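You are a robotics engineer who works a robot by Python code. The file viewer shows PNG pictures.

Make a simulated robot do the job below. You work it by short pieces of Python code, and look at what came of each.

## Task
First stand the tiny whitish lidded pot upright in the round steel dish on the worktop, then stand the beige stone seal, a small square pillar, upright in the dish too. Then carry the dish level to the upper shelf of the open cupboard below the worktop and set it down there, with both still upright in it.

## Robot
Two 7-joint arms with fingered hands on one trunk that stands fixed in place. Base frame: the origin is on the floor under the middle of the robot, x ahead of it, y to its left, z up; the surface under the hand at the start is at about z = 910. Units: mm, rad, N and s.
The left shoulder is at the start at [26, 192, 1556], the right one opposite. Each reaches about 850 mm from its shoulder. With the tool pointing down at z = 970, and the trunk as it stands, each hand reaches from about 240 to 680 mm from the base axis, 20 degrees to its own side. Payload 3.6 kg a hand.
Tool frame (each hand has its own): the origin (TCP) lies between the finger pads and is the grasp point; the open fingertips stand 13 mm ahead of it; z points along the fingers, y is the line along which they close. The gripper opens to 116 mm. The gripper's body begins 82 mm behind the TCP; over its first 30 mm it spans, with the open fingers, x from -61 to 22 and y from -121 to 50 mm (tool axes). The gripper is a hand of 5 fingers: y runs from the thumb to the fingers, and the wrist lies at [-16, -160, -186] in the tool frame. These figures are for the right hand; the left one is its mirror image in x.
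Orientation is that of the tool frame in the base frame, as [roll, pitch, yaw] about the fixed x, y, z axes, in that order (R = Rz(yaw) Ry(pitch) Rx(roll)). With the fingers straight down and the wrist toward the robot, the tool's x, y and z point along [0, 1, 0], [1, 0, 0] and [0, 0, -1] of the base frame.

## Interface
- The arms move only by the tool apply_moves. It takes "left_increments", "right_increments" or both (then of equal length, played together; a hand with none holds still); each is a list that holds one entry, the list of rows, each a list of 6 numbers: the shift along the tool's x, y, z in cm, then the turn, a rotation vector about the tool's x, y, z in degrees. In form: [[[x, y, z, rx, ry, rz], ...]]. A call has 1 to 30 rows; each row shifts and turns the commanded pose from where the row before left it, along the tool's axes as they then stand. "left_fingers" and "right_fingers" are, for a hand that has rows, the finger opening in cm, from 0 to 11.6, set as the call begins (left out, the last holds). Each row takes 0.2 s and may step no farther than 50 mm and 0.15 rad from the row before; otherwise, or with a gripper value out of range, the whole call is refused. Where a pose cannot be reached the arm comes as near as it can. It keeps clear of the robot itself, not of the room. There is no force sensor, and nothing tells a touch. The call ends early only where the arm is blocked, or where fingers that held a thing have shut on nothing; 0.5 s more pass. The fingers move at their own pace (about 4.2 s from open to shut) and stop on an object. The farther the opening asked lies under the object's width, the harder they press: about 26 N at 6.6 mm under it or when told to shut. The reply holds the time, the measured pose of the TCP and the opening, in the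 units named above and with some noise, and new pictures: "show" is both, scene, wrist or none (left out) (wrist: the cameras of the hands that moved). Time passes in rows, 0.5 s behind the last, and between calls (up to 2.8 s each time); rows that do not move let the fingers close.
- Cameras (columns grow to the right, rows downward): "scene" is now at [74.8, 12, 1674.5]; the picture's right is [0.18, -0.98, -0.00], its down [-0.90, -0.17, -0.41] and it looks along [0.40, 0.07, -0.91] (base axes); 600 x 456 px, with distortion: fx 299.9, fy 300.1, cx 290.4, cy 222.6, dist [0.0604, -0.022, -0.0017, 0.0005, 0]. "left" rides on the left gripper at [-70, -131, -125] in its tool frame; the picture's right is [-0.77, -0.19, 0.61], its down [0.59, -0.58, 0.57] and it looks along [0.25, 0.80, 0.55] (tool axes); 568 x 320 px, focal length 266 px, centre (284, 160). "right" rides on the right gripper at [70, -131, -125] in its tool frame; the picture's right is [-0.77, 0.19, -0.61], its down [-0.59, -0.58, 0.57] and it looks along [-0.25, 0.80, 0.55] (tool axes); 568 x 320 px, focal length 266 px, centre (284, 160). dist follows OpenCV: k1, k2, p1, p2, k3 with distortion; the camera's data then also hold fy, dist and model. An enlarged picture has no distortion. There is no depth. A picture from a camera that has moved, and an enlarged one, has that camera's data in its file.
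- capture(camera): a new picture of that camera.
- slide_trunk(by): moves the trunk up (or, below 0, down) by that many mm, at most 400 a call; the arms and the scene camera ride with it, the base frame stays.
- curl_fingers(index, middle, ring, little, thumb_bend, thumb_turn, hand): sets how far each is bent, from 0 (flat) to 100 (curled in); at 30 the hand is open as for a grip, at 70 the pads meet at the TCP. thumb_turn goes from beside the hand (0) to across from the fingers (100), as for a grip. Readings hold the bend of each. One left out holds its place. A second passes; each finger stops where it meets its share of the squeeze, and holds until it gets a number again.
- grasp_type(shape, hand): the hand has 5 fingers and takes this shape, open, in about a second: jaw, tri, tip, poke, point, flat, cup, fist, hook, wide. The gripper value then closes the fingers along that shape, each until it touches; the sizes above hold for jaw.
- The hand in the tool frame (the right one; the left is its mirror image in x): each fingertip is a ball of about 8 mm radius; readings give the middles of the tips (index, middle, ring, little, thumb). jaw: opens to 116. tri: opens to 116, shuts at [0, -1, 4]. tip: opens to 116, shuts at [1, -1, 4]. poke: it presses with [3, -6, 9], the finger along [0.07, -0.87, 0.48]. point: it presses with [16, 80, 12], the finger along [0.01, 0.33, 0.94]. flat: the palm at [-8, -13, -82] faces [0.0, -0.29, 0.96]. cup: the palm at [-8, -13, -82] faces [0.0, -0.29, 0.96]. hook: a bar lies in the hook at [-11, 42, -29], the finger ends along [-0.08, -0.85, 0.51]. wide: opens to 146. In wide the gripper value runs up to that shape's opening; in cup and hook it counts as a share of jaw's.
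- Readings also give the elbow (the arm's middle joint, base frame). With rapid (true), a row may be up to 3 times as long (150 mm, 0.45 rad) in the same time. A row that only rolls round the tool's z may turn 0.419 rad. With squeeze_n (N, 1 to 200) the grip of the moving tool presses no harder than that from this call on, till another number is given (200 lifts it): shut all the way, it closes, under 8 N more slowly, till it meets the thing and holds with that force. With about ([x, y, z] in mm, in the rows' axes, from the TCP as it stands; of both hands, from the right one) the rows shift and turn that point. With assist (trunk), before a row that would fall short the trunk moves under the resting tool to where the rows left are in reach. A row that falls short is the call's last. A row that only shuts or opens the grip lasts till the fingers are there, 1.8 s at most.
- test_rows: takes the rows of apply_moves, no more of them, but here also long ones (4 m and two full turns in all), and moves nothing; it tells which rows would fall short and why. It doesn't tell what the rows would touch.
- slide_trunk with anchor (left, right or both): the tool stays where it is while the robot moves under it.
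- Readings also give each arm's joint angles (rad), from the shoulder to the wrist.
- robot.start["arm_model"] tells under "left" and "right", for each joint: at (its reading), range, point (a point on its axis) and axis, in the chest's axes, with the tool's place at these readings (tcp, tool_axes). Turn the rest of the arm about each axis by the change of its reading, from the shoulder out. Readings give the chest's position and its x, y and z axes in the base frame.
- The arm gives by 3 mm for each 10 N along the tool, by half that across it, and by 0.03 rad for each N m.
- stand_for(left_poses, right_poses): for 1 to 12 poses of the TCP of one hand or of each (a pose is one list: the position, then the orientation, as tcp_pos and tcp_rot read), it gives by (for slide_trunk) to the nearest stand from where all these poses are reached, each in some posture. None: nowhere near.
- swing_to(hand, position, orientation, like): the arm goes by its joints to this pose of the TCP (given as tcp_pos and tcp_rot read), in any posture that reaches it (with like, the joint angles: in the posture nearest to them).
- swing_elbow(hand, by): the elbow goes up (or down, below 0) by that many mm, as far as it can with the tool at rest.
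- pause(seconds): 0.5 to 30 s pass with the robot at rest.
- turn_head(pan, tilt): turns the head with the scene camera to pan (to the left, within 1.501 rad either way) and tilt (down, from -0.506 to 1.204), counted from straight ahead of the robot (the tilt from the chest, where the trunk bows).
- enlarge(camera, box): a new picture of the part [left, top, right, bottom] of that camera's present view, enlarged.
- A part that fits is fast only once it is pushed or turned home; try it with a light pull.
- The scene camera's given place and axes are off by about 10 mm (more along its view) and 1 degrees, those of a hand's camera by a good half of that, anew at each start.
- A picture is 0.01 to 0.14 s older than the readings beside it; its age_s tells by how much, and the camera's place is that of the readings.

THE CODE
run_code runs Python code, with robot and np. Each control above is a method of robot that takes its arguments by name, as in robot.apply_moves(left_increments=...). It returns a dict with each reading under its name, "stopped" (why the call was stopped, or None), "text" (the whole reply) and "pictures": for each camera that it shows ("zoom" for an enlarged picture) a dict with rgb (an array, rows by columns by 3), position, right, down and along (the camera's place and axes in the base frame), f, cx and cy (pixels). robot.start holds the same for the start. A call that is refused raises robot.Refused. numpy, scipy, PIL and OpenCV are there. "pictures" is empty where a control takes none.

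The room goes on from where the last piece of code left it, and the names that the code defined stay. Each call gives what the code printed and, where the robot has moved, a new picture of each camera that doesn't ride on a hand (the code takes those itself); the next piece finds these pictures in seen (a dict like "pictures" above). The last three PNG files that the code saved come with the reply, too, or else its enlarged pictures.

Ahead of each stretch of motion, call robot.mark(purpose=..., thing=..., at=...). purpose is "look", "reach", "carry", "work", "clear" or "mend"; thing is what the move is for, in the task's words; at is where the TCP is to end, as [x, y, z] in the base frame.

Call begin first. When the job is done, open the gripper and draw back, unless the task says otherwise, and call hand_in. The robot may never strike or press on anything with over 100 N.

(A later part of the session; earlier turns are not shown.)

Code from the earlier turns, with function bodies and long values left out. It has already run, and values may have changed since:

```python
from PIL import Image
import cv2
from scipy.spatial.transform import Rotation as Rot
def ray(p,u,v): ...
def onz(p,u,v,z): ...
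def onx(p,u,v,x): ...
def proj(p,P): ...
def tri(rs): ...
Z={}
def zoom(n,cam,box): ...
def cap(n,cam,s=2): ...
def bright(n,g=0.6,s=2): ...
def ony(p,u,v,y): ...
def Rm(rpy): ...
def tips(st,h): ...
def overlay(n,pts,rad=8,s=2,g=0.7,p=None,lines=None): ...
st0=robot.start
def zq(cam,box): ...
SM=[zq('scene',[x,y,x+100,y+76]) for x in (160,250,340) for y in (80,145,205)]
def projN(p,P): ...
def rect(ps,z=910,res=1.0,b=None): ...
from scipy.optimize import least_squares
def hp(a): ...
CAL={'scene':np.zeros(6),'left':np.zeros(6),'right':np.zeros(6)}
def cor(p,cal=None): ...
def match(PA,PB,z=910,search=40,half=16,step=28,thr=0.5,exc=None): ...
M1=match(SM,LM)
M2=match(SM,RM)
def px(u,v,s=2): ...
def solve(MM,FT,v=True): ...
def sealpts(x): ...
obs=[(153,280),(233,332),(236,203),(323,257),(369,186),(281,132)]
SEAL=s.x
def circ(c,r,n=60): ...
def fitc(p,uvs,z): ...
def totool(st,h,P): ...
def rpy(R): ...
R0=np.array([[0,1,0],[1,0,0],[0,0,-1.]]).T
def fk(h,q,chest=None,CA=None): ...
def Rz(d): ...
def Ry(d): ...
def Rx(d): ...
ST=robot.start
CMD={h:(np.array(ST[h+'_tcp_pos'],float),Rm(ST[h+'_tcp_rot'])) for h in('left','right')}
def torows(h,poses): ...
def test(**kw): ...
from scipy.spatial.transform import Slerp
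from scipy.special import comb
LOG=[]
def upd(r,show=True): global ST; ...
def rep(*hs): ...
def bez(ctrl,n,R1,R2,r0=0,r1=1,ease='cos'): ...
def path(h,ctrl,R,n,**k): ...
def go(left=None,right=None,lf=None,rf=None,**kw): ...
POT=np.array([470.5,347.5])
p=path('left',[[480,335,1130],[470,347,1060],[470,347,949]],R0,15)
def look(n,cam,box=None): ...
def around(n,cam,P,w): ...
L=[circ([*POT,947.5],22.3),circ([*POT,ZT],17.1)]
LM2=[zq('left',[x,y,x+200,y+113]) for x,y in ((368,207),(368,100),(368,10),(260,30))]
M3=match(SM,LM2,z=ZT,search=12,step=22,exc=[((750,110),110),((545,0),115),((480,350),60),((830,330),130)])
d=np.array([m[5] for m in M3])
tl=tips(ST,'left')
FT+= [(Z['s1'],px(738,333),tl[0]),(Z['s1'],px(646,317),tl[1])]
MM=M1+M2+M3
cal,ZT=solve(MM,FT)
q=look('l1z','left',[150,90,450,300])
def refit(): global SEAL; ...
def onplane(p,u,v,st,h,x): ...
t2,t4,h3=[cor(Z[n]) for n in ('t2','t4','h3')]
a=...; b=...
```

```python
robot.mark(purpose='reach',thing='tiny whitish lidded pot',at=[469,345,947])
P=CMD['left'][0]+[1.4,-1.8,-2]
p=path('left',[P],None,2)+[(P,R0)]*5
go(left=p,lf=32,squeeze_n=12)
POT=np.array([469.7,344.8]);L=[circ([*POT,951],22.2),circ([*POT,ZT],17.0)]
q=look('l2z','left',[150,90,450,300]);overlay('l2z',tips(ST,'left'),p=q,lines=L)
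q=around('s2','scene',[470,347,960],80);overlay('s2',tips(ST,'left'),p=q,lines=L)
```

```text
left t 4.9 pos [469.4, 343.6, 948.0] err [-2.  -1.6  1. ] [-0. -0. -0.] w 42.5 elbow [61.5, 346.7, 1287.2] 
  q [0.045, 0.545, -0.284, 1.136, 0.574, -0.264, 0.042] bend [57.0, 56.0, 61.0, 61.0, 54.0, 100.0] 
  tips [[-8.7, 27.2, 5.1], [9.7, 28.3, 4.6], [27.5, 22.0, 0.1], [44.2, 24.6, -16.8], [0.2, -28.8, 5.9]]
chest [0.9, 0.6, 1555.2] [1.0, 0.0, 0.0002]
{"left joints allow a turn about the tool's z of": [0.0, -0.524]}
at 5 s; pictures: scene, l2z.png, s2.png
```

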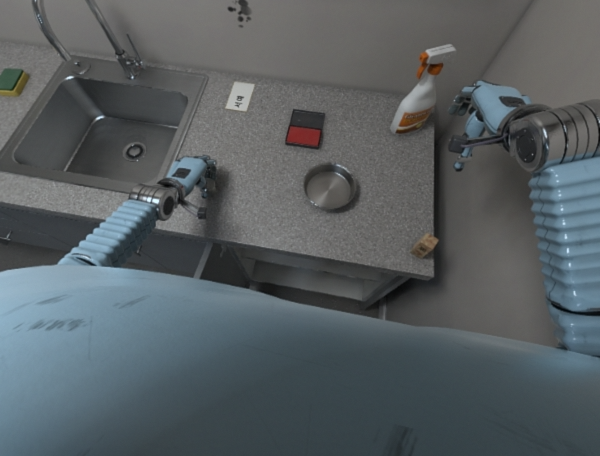

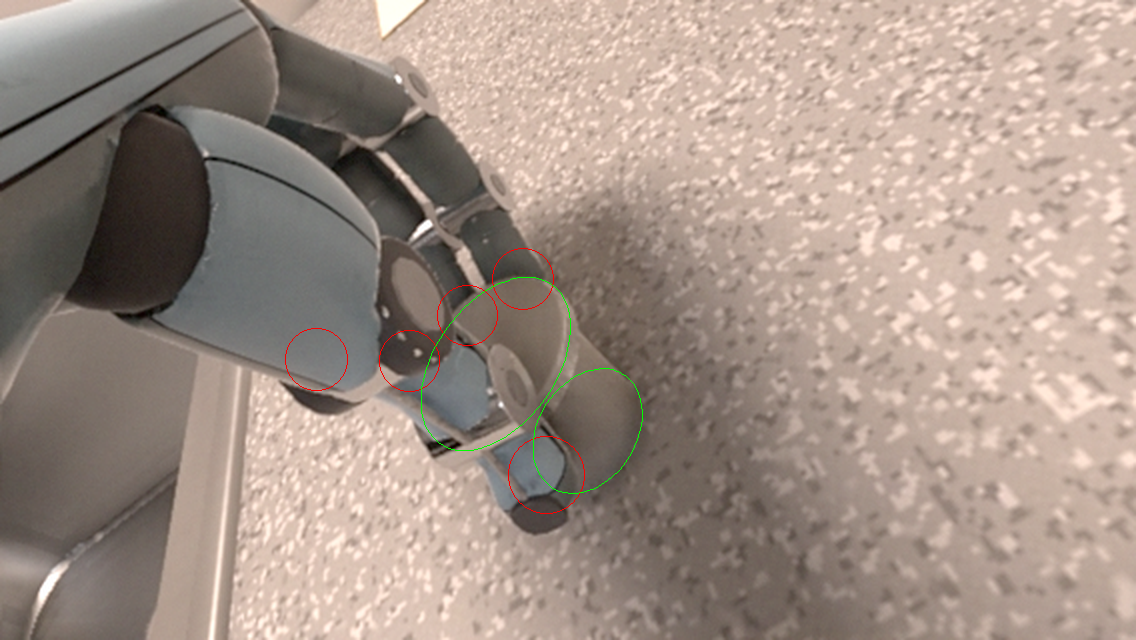

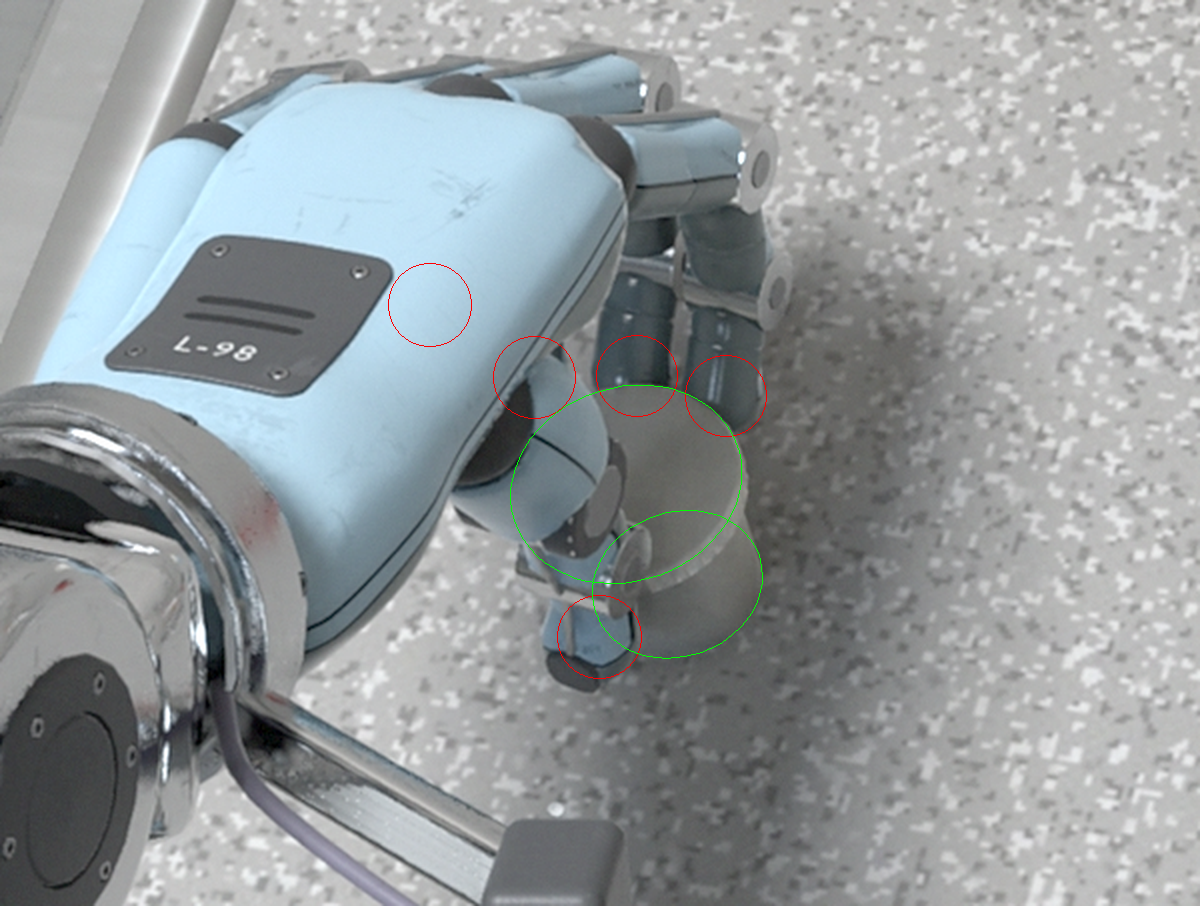

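```python
def J(n,uv,x,h='left',st=None):return onplane(cor(Z[n]),*px(*uv),st or Z[n].get('st',st0),h,x)[1:]
for nm,x,l in [('iDIP',-19,[('t2',(686,150)),('t4',(646,64)),('s1',(778,233)),('l1z',(478,152)),('s2',(777,291)),('l2z',(498,185))]),
 ('iPIP',-21,[('t2',(668,25)),('h3',(595,102)),('s1',(747,131)),('l1z',(399,65)),('s2',(760,169)),('l2z',(418,84))]),
 ('tIP',-13,[('t2',(459,715)),('h3',(734,543)),('s1',(600,650)),('l1z',(531,436)),('s2',(632,567)),('l2z',(515,385))]),
 ('tMCP',-18,[('t2',(482,525)),('h3',(630,393)),('s1',(580,545)),('l1z',(426,322)),('s2',(602,502)),('l2z',(416,294))]),
 ('tend',0,[('t2',(398,848)),('s1',(535,753)),('l1z',(552,585)),('s2',(573,670)),('l2z',(539,513))])]:
    print(nm,[J(n,uv,x) for n,uv in l])
for n,ua,ub in [('iDIP',(777,291),(498,185)),('iPIP',(760,169),(418,84)),('tIP',(632,567),(515,385)),('tMCP',(602,502),(416,294)),('tend',(573,670),(539,513))]:
    P,e=tri([ray(cor(Z['s2']),*px(*ua)),ray(cor(Z['l2z']),*px(*ub))]);print('L',n,totool(ST,'left',P),np.round(e,1))
print(test(left=[([475,330,1000],R0),([522,28,1000],R0),([522,28,947],R0)])['text'])
```

```text
iDIP [array([ 64.3, -19.4]), array([ 61.6, -21. ]), array([ 55.2, -15. ]), array([ 58. , -15.4]), array([ 42.3, -11.9]), array([ 40.7, -13.7])]
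iPIP [array([ 55.6, -49.8]), array([ 48. , -54.2]), array([ 55.5, -47.8]), array([ 59.1, -48.6]), array([ 49.6, -42.4]), array([ 50.8, -44.9])]
tIP [array([-71.8, -22.9]), array([-71.4, -23.7]), array([-39.2, -16.5]), array([-37.4, -16.9]), array([-26.4, -20.5]), array([-29.8, -21.5])]
tMCP [array([-59.6, -50.6]), array([-58.2, -53.6]), array([-36.2, -50.4]), array([-35.2, -50.2]), array([-31.4, -53.3]), array([-34.2, -54.7])]
tend [array([-77.7,   2.8]), array([-53.8,   0.9]), array([-53.7,   0.2]), array([-39.9,  -0.7]), array([-41.3,  -1.4])]
L iDIP [-19.   41.7 -12.9] [0.4 0.4]
L iPIP [-22.3  47.2 -46.3] [0.4 0.4]
L tIP [-10.4 -24.1 -15.8] [0.5 0.5]
L tMCP [-17.  -31.  -52.4] [0.6 0.6]
L tend [  1.6 -38.6   2.1] [0.4 0.4]
every row is in reach
left fingertips at the last pose, as now bent (base frame): [[546.0, 18.0, 942.0], [547.0, 37.0, 942.0], [541.0, 54.0, 947.0], [543.0, 71.0, 964.0], [490.0, 27.0, 942.0]]
at 5 s; pictures: scene
```

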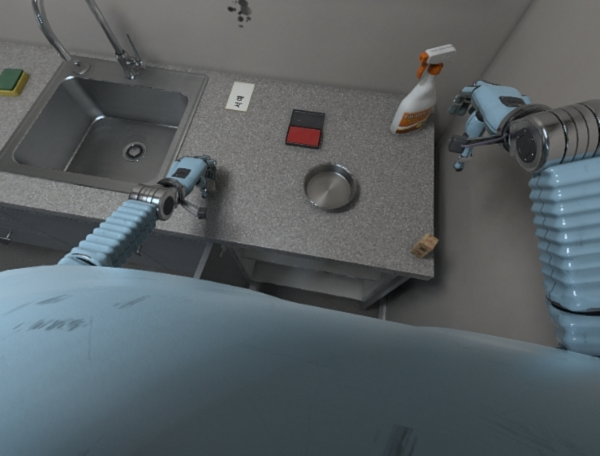

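```python
DISH=np.array([535.5,-0.4])
PT=DISH+33*np.array([-.707,-.707])
RL=Rz(-35)@R0
OFFL=np.array([2.0,1.0,0.3])
T=np.r_[PT,956]-RL@np.array([1.2,0.3,0])+OFFL
P0=CMD['left'][0]
p=path('left',[P0+[0,0,90],[480,220,1040],[T[0],T[1]+10,1050],[T[0],T[1],1040],T],RL,19,r0=0.1,r1=0.85)
print(np.array([a for a,b in p]));t=test(left=p);print(t['text'])
assert 'every row' in t['text']
robot.mark(purpose='carry',thing='tiny whitish lidded pot',at=[float(T[0]),float(T[1]),950])
go(left=p)
def potL(st):
    P=np.array(st['left_tcp_pos']);R=Rm(st['left_tcp_rot']);b=P+R@[1.2,0.3,35.5]
    return [circ(b+[0,0,38.5],22.2),circ(b,17.0)]
DL=[circ([*DISH,943],76.3),circ([*DISH,913.5],64.3)]
q=look('l3','left');overlay('l3',tips(ST,'left'),p=q,lines=potL(ST)+DL)
q=around('s3','scene',[530,-5,950],90);overlay('s3',tips(ST,'left'),p=q,lines=potL(ST)+DL)
```

```text
[[ 471.4  345.1  950.1]
 [ 471.5  344.1  959.4]
 [ 471.8  339.5  973.9]
 [ 472.9  327.2  990.5]
 [ 474.8  306.2 1005.1]
 [ 477.6  278.6 1016.4]
 [ 481.   246.4 1024.7]
 [ 484.9  211.2 1030.6]
 [ 489.2  174.1 1034.6]
 [ 493.6  136.5 1036.8]
 [ 498.1   99.3 1037.2]
 [ 502.5   63.6 1035.4]
 [ 506.6   30.8 1030.6]
 [ 510.1    2.8 1020.9]
 [ 512.4  -15.8 1003.6]
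 [ 513.1  -22.1  984. ]
 [ 513.2  -23.4  968.8]
 [ 513.2  -23.5  959.4]
 [ 513.2  -23.5  956.3]]
every row is in reach
left fingertips at the last pose, as now bent (base frame): [[528.0, -48.0, 951.0], [539.0, -33.0, 951.0], [544.0, -15.0, 956.0], [555.0, -2.0, 973.0], [487.0, -8.0, 951.0]]
left t 9.2 pos [512.0, -24.9, 957.6] err [-1.2 -1.4  1.3] [ 0.1 -0.2 -0.1] w 37.5 elbow [168.0, 207.6, 1277.6] 
  q [0.396, 0.141, -0.663, 0.948, 0.48, -0.347, -0.124] bend [58.0, 57.0, 61.0, 62.0, 57.0, 100.0] 
  tips [[-8.9, 26.1, 6.2], [10.0, 26.5, 4.5], [26.7, 20.9, -0.5], [44.7, 23.2, -17.0], [-0.9, -28.4, 4.4]]
chest [1.1, 0.1, 1555.2] [1.0, 0.0, 0.0001]
{"left joints allow a turn about the tool's z of": [0.0, 0.0]}
at 9 s; pictures: scene, l3.png, s3.png
```

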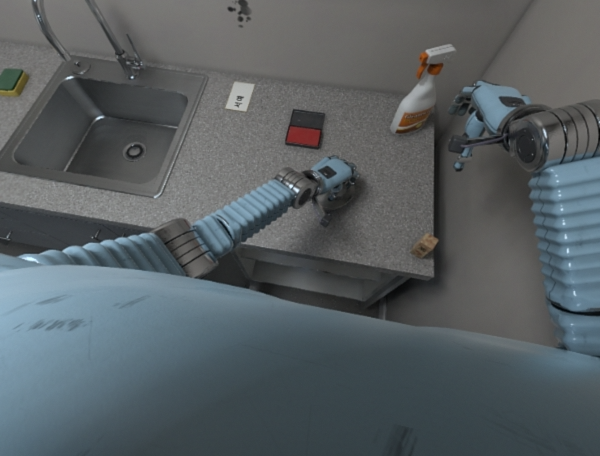

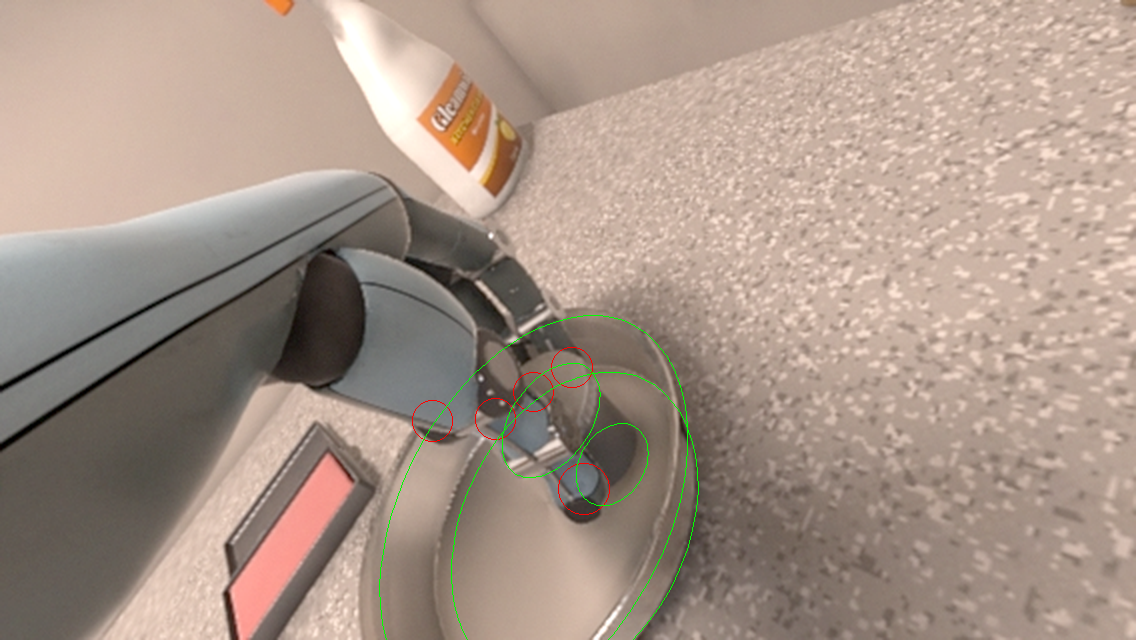

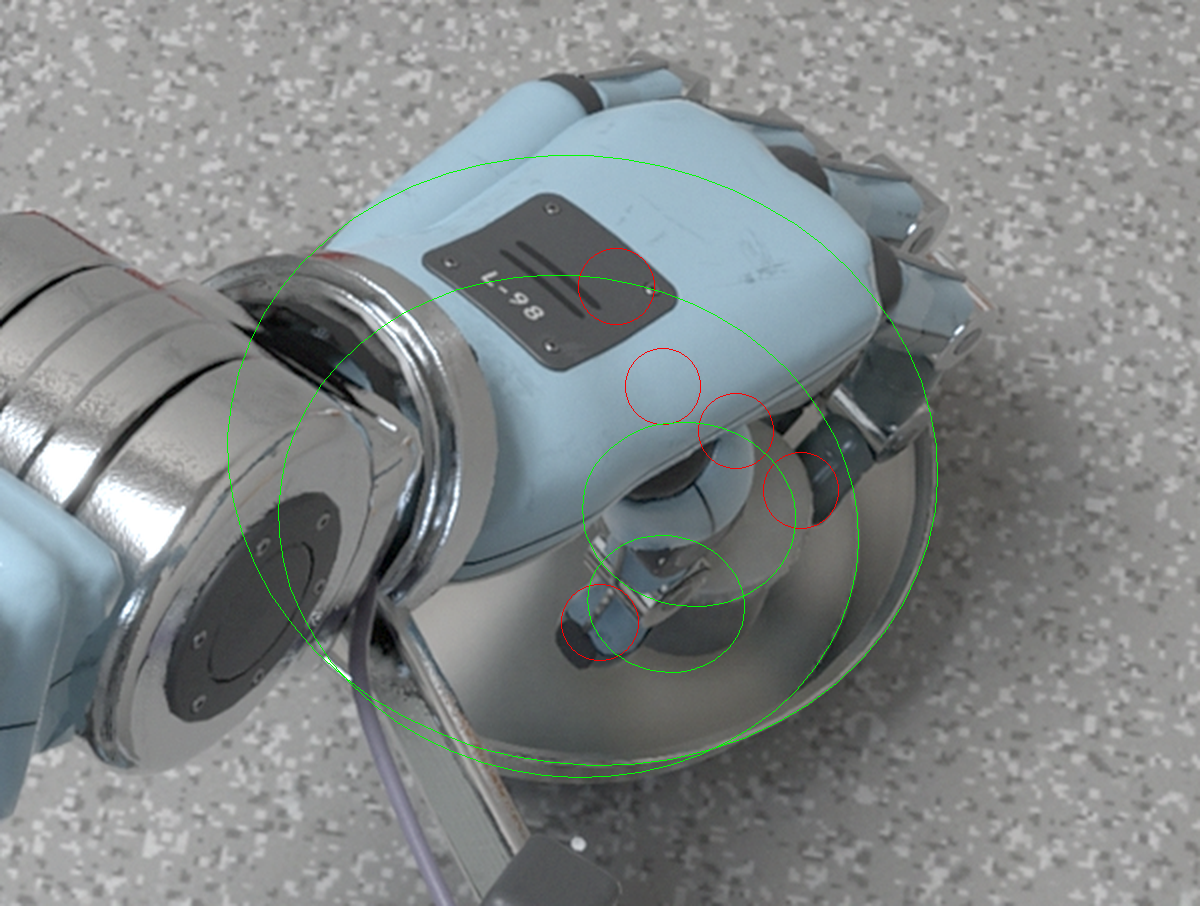

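```python
LM3=[zq('left',[x,y,x+200,y+113]) for x,y in ((368,207),(368,100),(280,50),(368,20),(20,207))]
M4=match(SM,LM3,z=ZT,search=14,step=22,exc=[((750,110),100),((540,0),105),((820,-230),110),((410,-280),60)])
d=np.array([m[5] for m in M4]);print(len(M4),d.mean(0),d.min(0),d.max(0))
Ms=match(SM,[Z['s3']],z=ZT,search=14,step=22,exc=[((540,0),95)])
d=np.array([m[5] for m in Ms]);print(len(Ms),d.mean(0),d.min(0),d.max(0))
q=look('l3z','left',[170,140,400,320]);overlay('l3z',[],p=q,lines=potL(ST)+DL)
q=look('r3z','right',[0,130,220,300]);overlay('r3z',tips(ST,'left'),p=q,lines=potL(ST)+DL)
q=around('s3z','scene',[515,-25,945],60);overlay('s3z',[],p=q)
```

```text
109 [-1.5 -0.4  0. ] [-10.9  -7.9   0. ] [-0.4  1.1  0. ]
27 [0.  0.3 0. ] [-0.1  0.1  0. ] [0.2 0.4 0. ]
at 9 s; pictures: l3z.png, r3z.png, s3z.png
```

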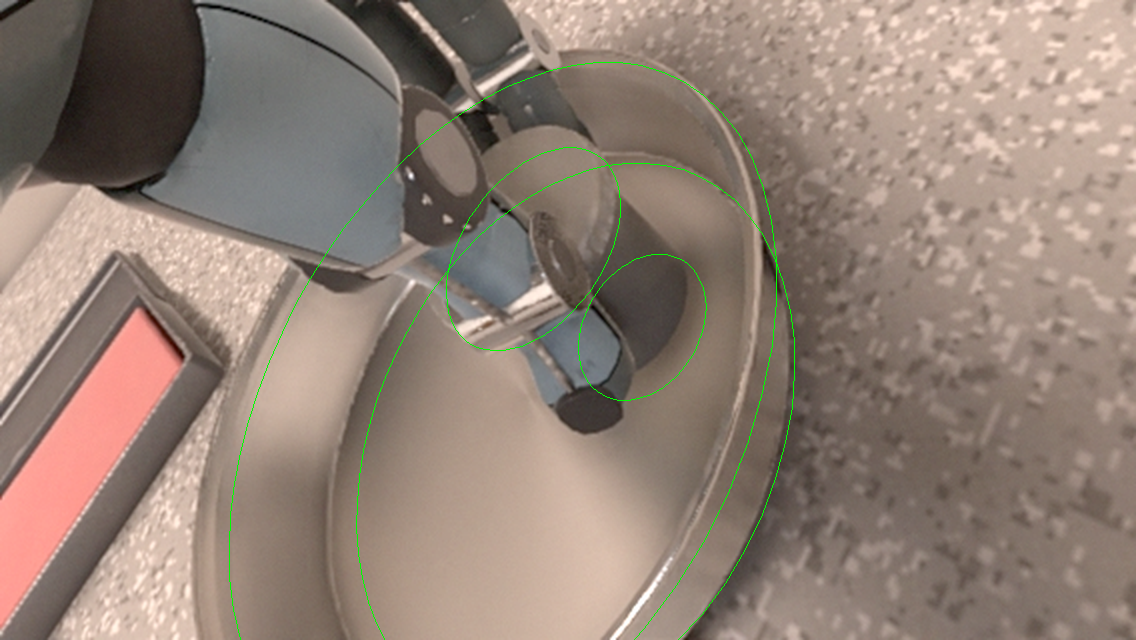

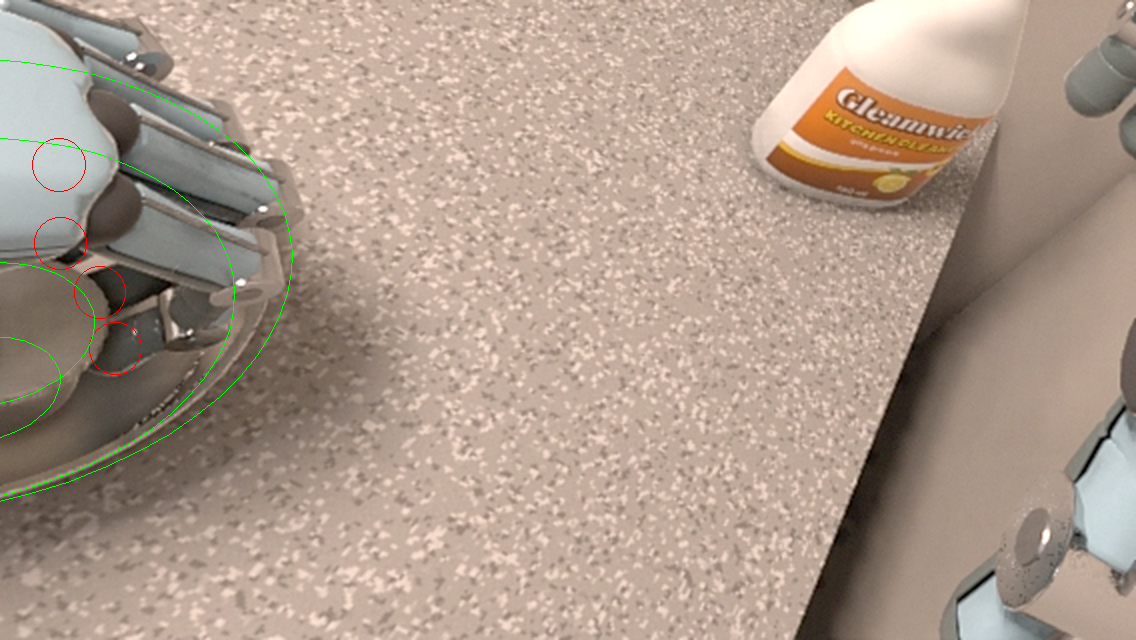

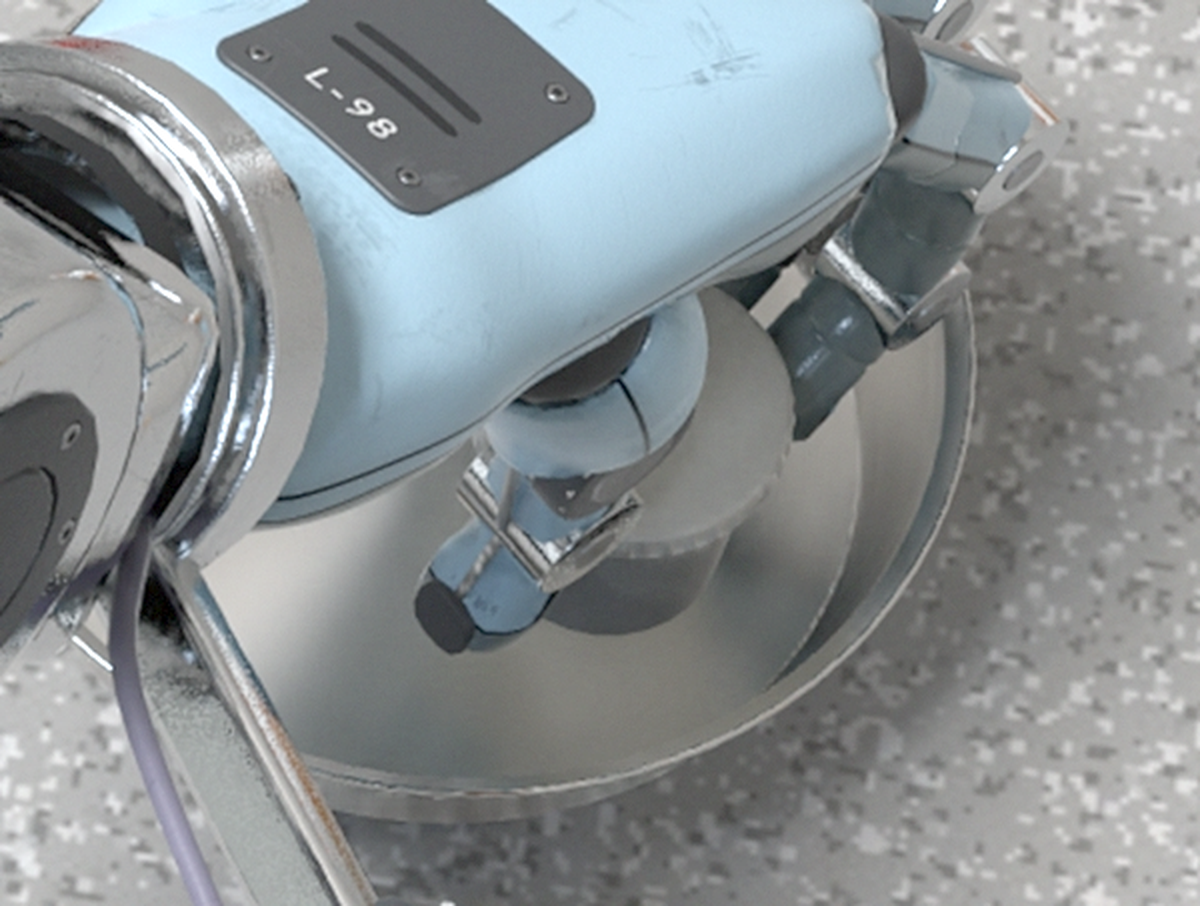

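```python
M4=[m for m in M4 if np.linalg.norm(m[5])<5]
MM=M1+M2+M3+M4
cal,ZT=solve(MM,FT);CAL.update(cal)
def circres(p,uv,c,n,r):
    o,d=ray(p,*uv);t=((c-o)@n)/(d@n);P=o+d*t;v=P-c;L=np.linalg.norm(v);Q=c+v/L*r
    tg=np.cross(n,v/L);m=np.cross(tg,d);m/=np.linalg.norm(m)
    return (L-r)*abs(m@v/L)
def nrm(a,b):v=np.array([np.tan(np.radians(a)),np.tan(np.radians(b)),1]);return v/np.linalg.norm(v)
def fit3(ob,x0):
    ob=[(cor(Z[n]),px(*uv)) for n,l in ob for uv in l]
    s=least_squares(lambda x:[circres(p,uv,x[:3],np.array([0,0,1.]),x[3]) for p,uv in ob],x0);return s.x,np.abs(s.fun).max()
print('floor',fit3([('dish0',[(252,520),(570,250),(905,545),(800,337),(400,293),(300,380),(860,690),(700,275)]),('dishR',[(10,127),(120,152),(220,220),(288,330),(265,420),(200,495)]),('l3z',[(410,285),(365,365),(335,460),(328,550),(340,630),(620,152),(680,167)])],[535,0,917,64]))
print('rim',fit3([('dish0',[(195,444),(580,118),(994,470),(590,804),(300,220),(880,224),(300,680)]),('dishR',[(10,27),(200,75),(320,170),(364,285),(320,415),(180,535),(20,598)]),('l3z',[(288,262),(235,360),(200,480),(194,570),(600,49),(680,75),(740,160)]),('dishL',[(874,280),(900,185),(1000,95),(1120,45),(900,385),(1000,515)])],[535,0,947,76]))
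ob=[('s3z',1,[(720,289),(760,323),(785,365),(793,410),(775,475),(735,515),(680,539),(630,543)]),('l3z',1,[(490,147),(520,130),(555,125),(585,140),(602,180),(595,225)]),
    ('s3z',0,[(550,621),(580,632),(615,635),(660,625),(692,603)]),('l3z',0,[(686,275),(685,310),(668,345),(640,371)])]
ob=[(cor(Z[n]),k,px(*uv)) for n,k,l in ob for uv in l]
def pr(x):
    n=nrm(x[3],x[4]);return [circres(p,uv,x[:3]+n*x[5]*k,n,22.0 if k else 17) for p,k,uv in ob]+[(x[5]-38.5)/2]
s=least_squares(pr,[512,-24,925,0,0,38.5]);print('pot',s.x,np.abs(s.fun).max())
refit()
```

```text
{'scene': array([ -6.92,  -7.47, -14.84,  -0.18,  -0.64,   0.23]), 'left': array([2.04, 2.08, 3.29, 0.39, 0.63, 0.47]), 'right': array([-4.85,  2.15, -6.42, -0.11,  1.  , -0.34])} 911.6544669190332
rms 0.21612321200977874 ft [-0.21  2.27  0.62  1.16  1.34  2.79 -0.39 -0.4  -1.28 -1.65 -1.18  0.84
 -0.29  0.15 -0.28  2.   -0.76 -0.18 -1.62 -0.29 -0.78  0.3  -1.   -0.4
 -1.7  -0.49]
sd [1.18 1.07 0.5  0.07 0.07 0.04 0.38 0.41 0.56 0.05 0.05 0.03 0.77 0.78
 0.82 0.09 0.1  0.05 0.68]
floor (array([528.5,  -0.2, 925.2,  63.5]), np.float64(2.2773096113410762))
rim (array([529.4,  -0.5, 953.7,  75.1]), np.float64(1.2666083363391978))
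pot [516.6 -27.3 925.9  -2.3   0.5  39.6] 0.52517027752031
seal [ 391.  -261.1  -26.9   31.3   78.3]
pot top 950 (array([470.3, 344.2,  22.1]), np.float64(0.31209060908016895))
pot top 953 (array([468.7, 342.9,  22.1]), np.float64(0.3108272591678656))
pot base (array([470.3, 344.2,  17. ]), np.float64(0.11849009232415497))
rim 940 (array([537.9,  -1.1,  76.5]), np.float64(0.907345419430186))
rim 943 (array([536. ,  -1. ,  76.2]), np.float64(0.9037213039771359))
rim 946 (array([534.2,  -0.9,  75.9]), np.float64(0.9000973150090346))
floor (array([536.5,  -0.6,  64.3]), np.float64(0.16673940317747338)) [536.4  -0.8 912.7]
at 9 s; pictures: none, as the robot has not moved
```

```python
f0=('dish0',[(252,520),(570,250),(905,545),(800,337),(400,293),(300,380),(860,690),(700,275)]);fR=('dishR',[(10,127),(120,152),(220,220),(288,330),(265,420),(200,495)])
fL=('dishL',[(1125,146),(1050,177),(990,227),(955,295),(953,365),(990,445),(1060,520),(1125,562)]);f3=('l3z',[(410,285),(365,365),(335,460),(328,550),(340,630),(620,152),(680,167)])
r0=('dish0',[(195,444),(580,118),(994,470),(590,804),(300,220),(880,224),(300,680)]);rR=('dishR',[(10,27),(200,75),(320,170),(364,285),(320,415),(180,535),(20,598)])
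r3=('l3z',[(288,262),(235,360),(200,480),(194,570),(600,49),(680,75),(740,160),(760,270),(735,430),(680,555),(625,630)]);rL=('dishL',[(874,280),(900,185),(1000,95),(1120,45),(900,385),(1000,515)])
for nm,l in [('f0R',[f0,fR]),('f0L',[f0,fL]),('f0RL',[f0,fR,fL]),('f03',[f0,f3])]:print(nm,fit3(l,[535,0,917,64]))
for nm,l in [('r0R',[r0,rR]),('r0L',[r0,rL]),('r0RL',[r0,rR,rL]),('r03',[r0,r3])]:print(nm,fit3(l,[535,0,947,76]))
a=rect([cor(Z['dish0'])],945,0.25,(440,630,-100,100))[0];b=rect([cor(Z['s3'])],945,0.25,(440,630,-100,100))[0]
c=rect([cor(Z['dishR'])],945,0.25,(440,630,-100,100))[0];d=rect([cor(Z['r3z'])],945,0.25,(440,630,-100,100))[0]
im=np.vstack([np.hstack([a,b]),np.hstack([c,d])]);Image.fromarray((255*(im/200).clip(0,1)**0.7).astype(np.uint8)).save('cmp.png')
q=look('l3y','left',[270,210,420,320]);overlay('l3y',[],p=q,g=0.5)
```

```text
f0R (array([528.5,  -0.6, 924.8,  63.5]), np.float64(2.2879553339434535))
f0L (array([530.4,  -1. , 924.4,  62.8]), np.float64(2.1602021778049525))
f0RL (array([530. ,  -1. , 924.2,  62.9]), np.float64(2.8619932648655486))
f03 (array([528.8,   0. , 925.6,  63.1]), np.float64(1.1487911391254646))
r0R (array([529.8,  -0.8, 952.5,  75.3]), np.float64(0.9367544851063264))
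r0L (array([529.4,  -0.5, 953.4,  75.1]), np.float64(1.057371874122653))
r0RL (array([529.8,  -0.8, 952.3,  75.3]), np.float64(1.1091637012520594))
r03 (array([529.4,  -0.1, 954. ,  75. ]), np.float64(1.098404957751881))
at 9 s; pictures: cmp.png, l3y.png
```

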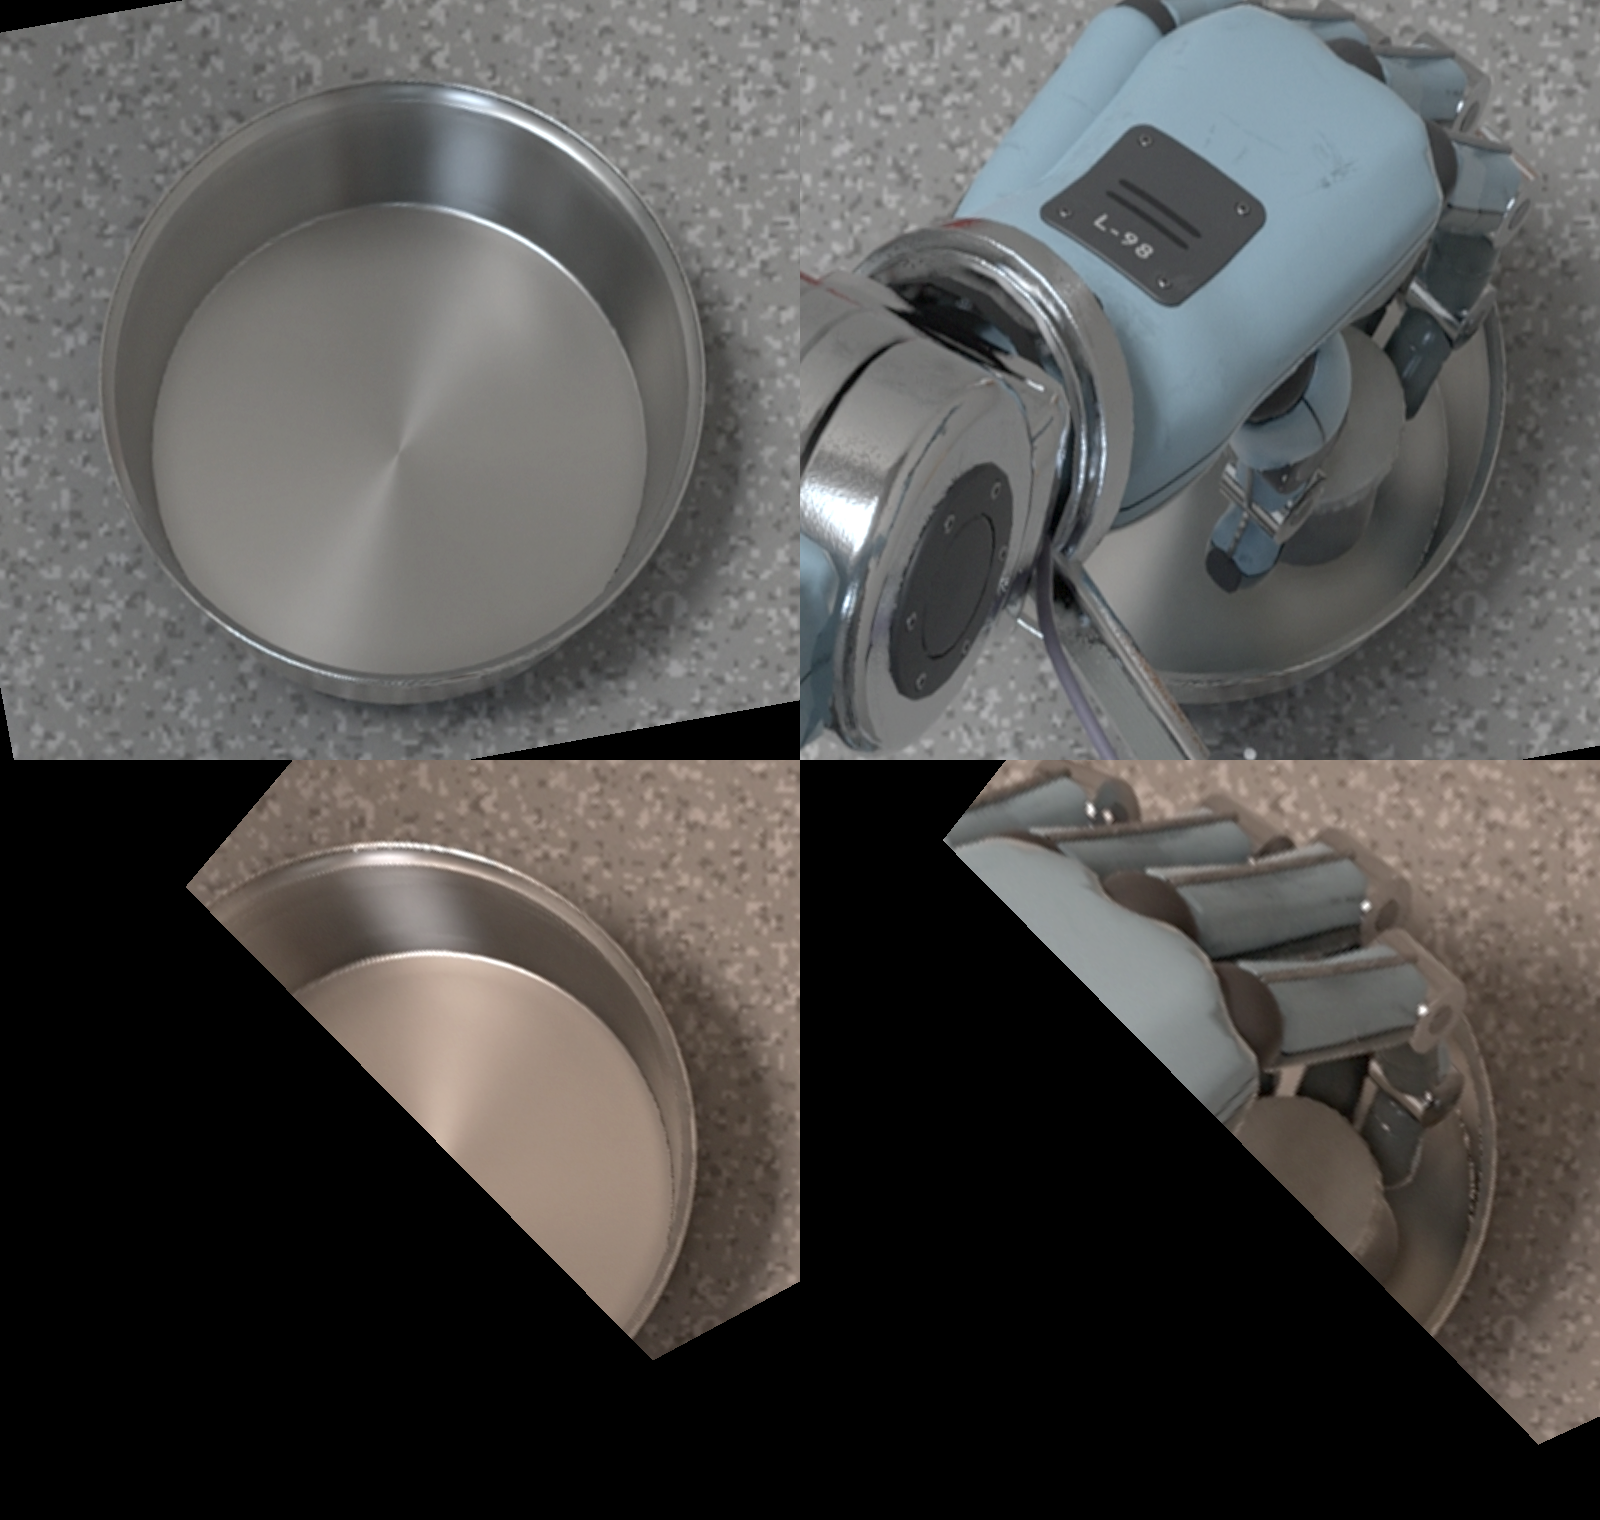

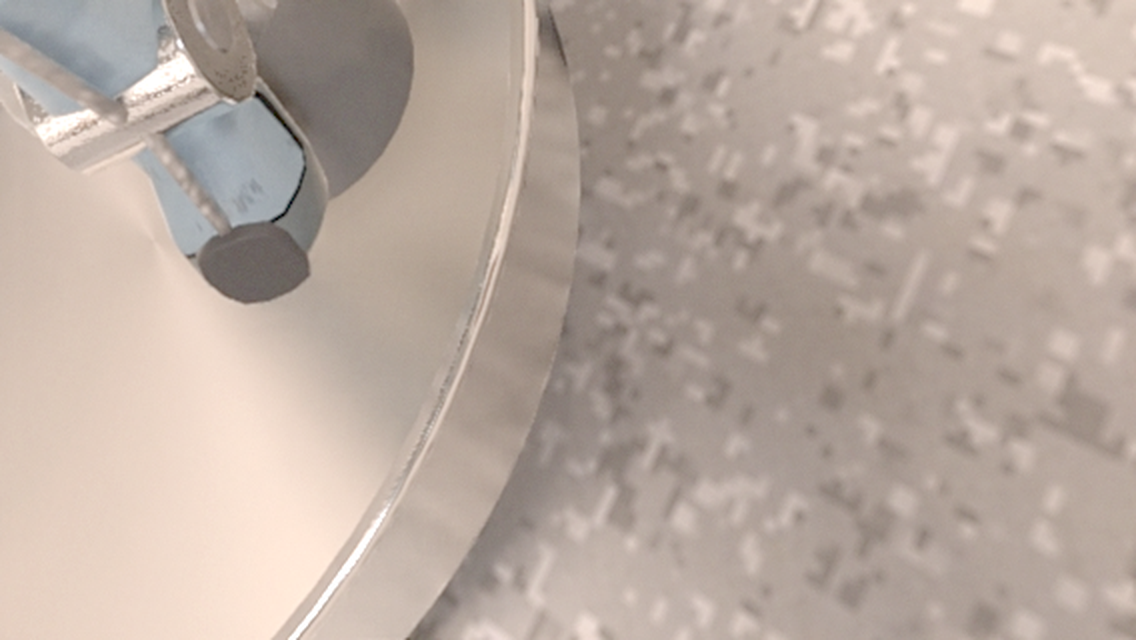

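```python
print('centre',tri([ray(cor(Z['dish0']),*px(579,525)),ray(cor(Z['l3y']),*px(160,240))]))
def edges(n,c,r,w=4,N=90,sign=None):
    p=cor(Z[n]);g=cv2.GaussianBlur(cv2.cvtColor(p['rgb'],cv2.COLOR_RGB2GRAY).astype(np.float32),(0,0),0.8);out=[]
    return out
for z in (912,916,920,924):
    print(z,'outer bottom',fitc(cor(Z['l3y']),[px(*a) for a in [(568,70),(581,170),(574,280),(545,390),(500,505),(420,630)]],z),
      [np.round(np.hypot(*(onz(cor(Z['l3y']),*px(*a),z)[:2]-[529.5,-0.5])),1) for a in [(568,70),(581,170),(574,280),(545,390),(500,505),(420,630)]],
      [np.round(np.hypot(*(onz(cor(Z['dish0']),*px(*a),z)[:2]-[529.5,-0.5])),1) for a in [(430,790),(510,817),(600,825),(690,810)]])
L=[circ([529.5,-0.5,953.3],75.2),circ([529.5,-0.5,924.5],63.2)]
a=overlay('dish0',[],p=cor(Z['dish0']),lines=L)
b=overlay('l3z',[],p=cor(Z['l3z']),lines=L)
c=overlay('dishR',[],p=cor(Z['dishR']),lines=L)
```

```text
centre (array([531.6,  -0.3, 921.2]), [np.float64(0.3963825896791225), np.float64(0.3963825896791539)])
912 outer bottom (array([542.9,   2. ,  70.7]), np.float64(0.22623049871405954)) [np.float64(59.5), np.float64(58.2), np.float64(57.5), np.float64(56.9), np.float64(57.5), np.float64(58.6)] [np.float64(59.2), np.float64(58.8), np.float64(58.8), np.float64(59.1)]
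916 outer bottom (array([538.6,   1.8,  69. ]), np.float64(0.22078765593050775)) [np.float64(60.8), np.float64(60.2), np.float64(59.8), np.float64(59.4), np.float64(60.0), np.float64(60.9)] [np.float64(61.1), np.float64(60.9), np.float64(60.8), np.float64(60.8)]
920 outer bottom (array([534.3,   1.6,  67.3]), np.float64(0.21534498606106922)) [np.float64(62.3), np.float64(62.2), np.float64(62.2), np.float64(62.0), np.float64(62.6), np.float64(63.2)] [np.float64(63.0), np.float64(62.9), np.float64(62.7), np.float64(62.5)]
924 outer bottom (array([530.1,   1.4,  65.6]), np.float64(0.20990228641375097)) [np.float64(63.9), np.float64(64.3), np.float64(64.6), np.float64(64.6), np.float64(65.2), np.float64(65.6)] [np.float64(65.0), np.float64(64.9), np.float64(64.7), np.float64(64.2)]
at 9 s; pictures: dish0.png, l3z.png, dishR.png
```

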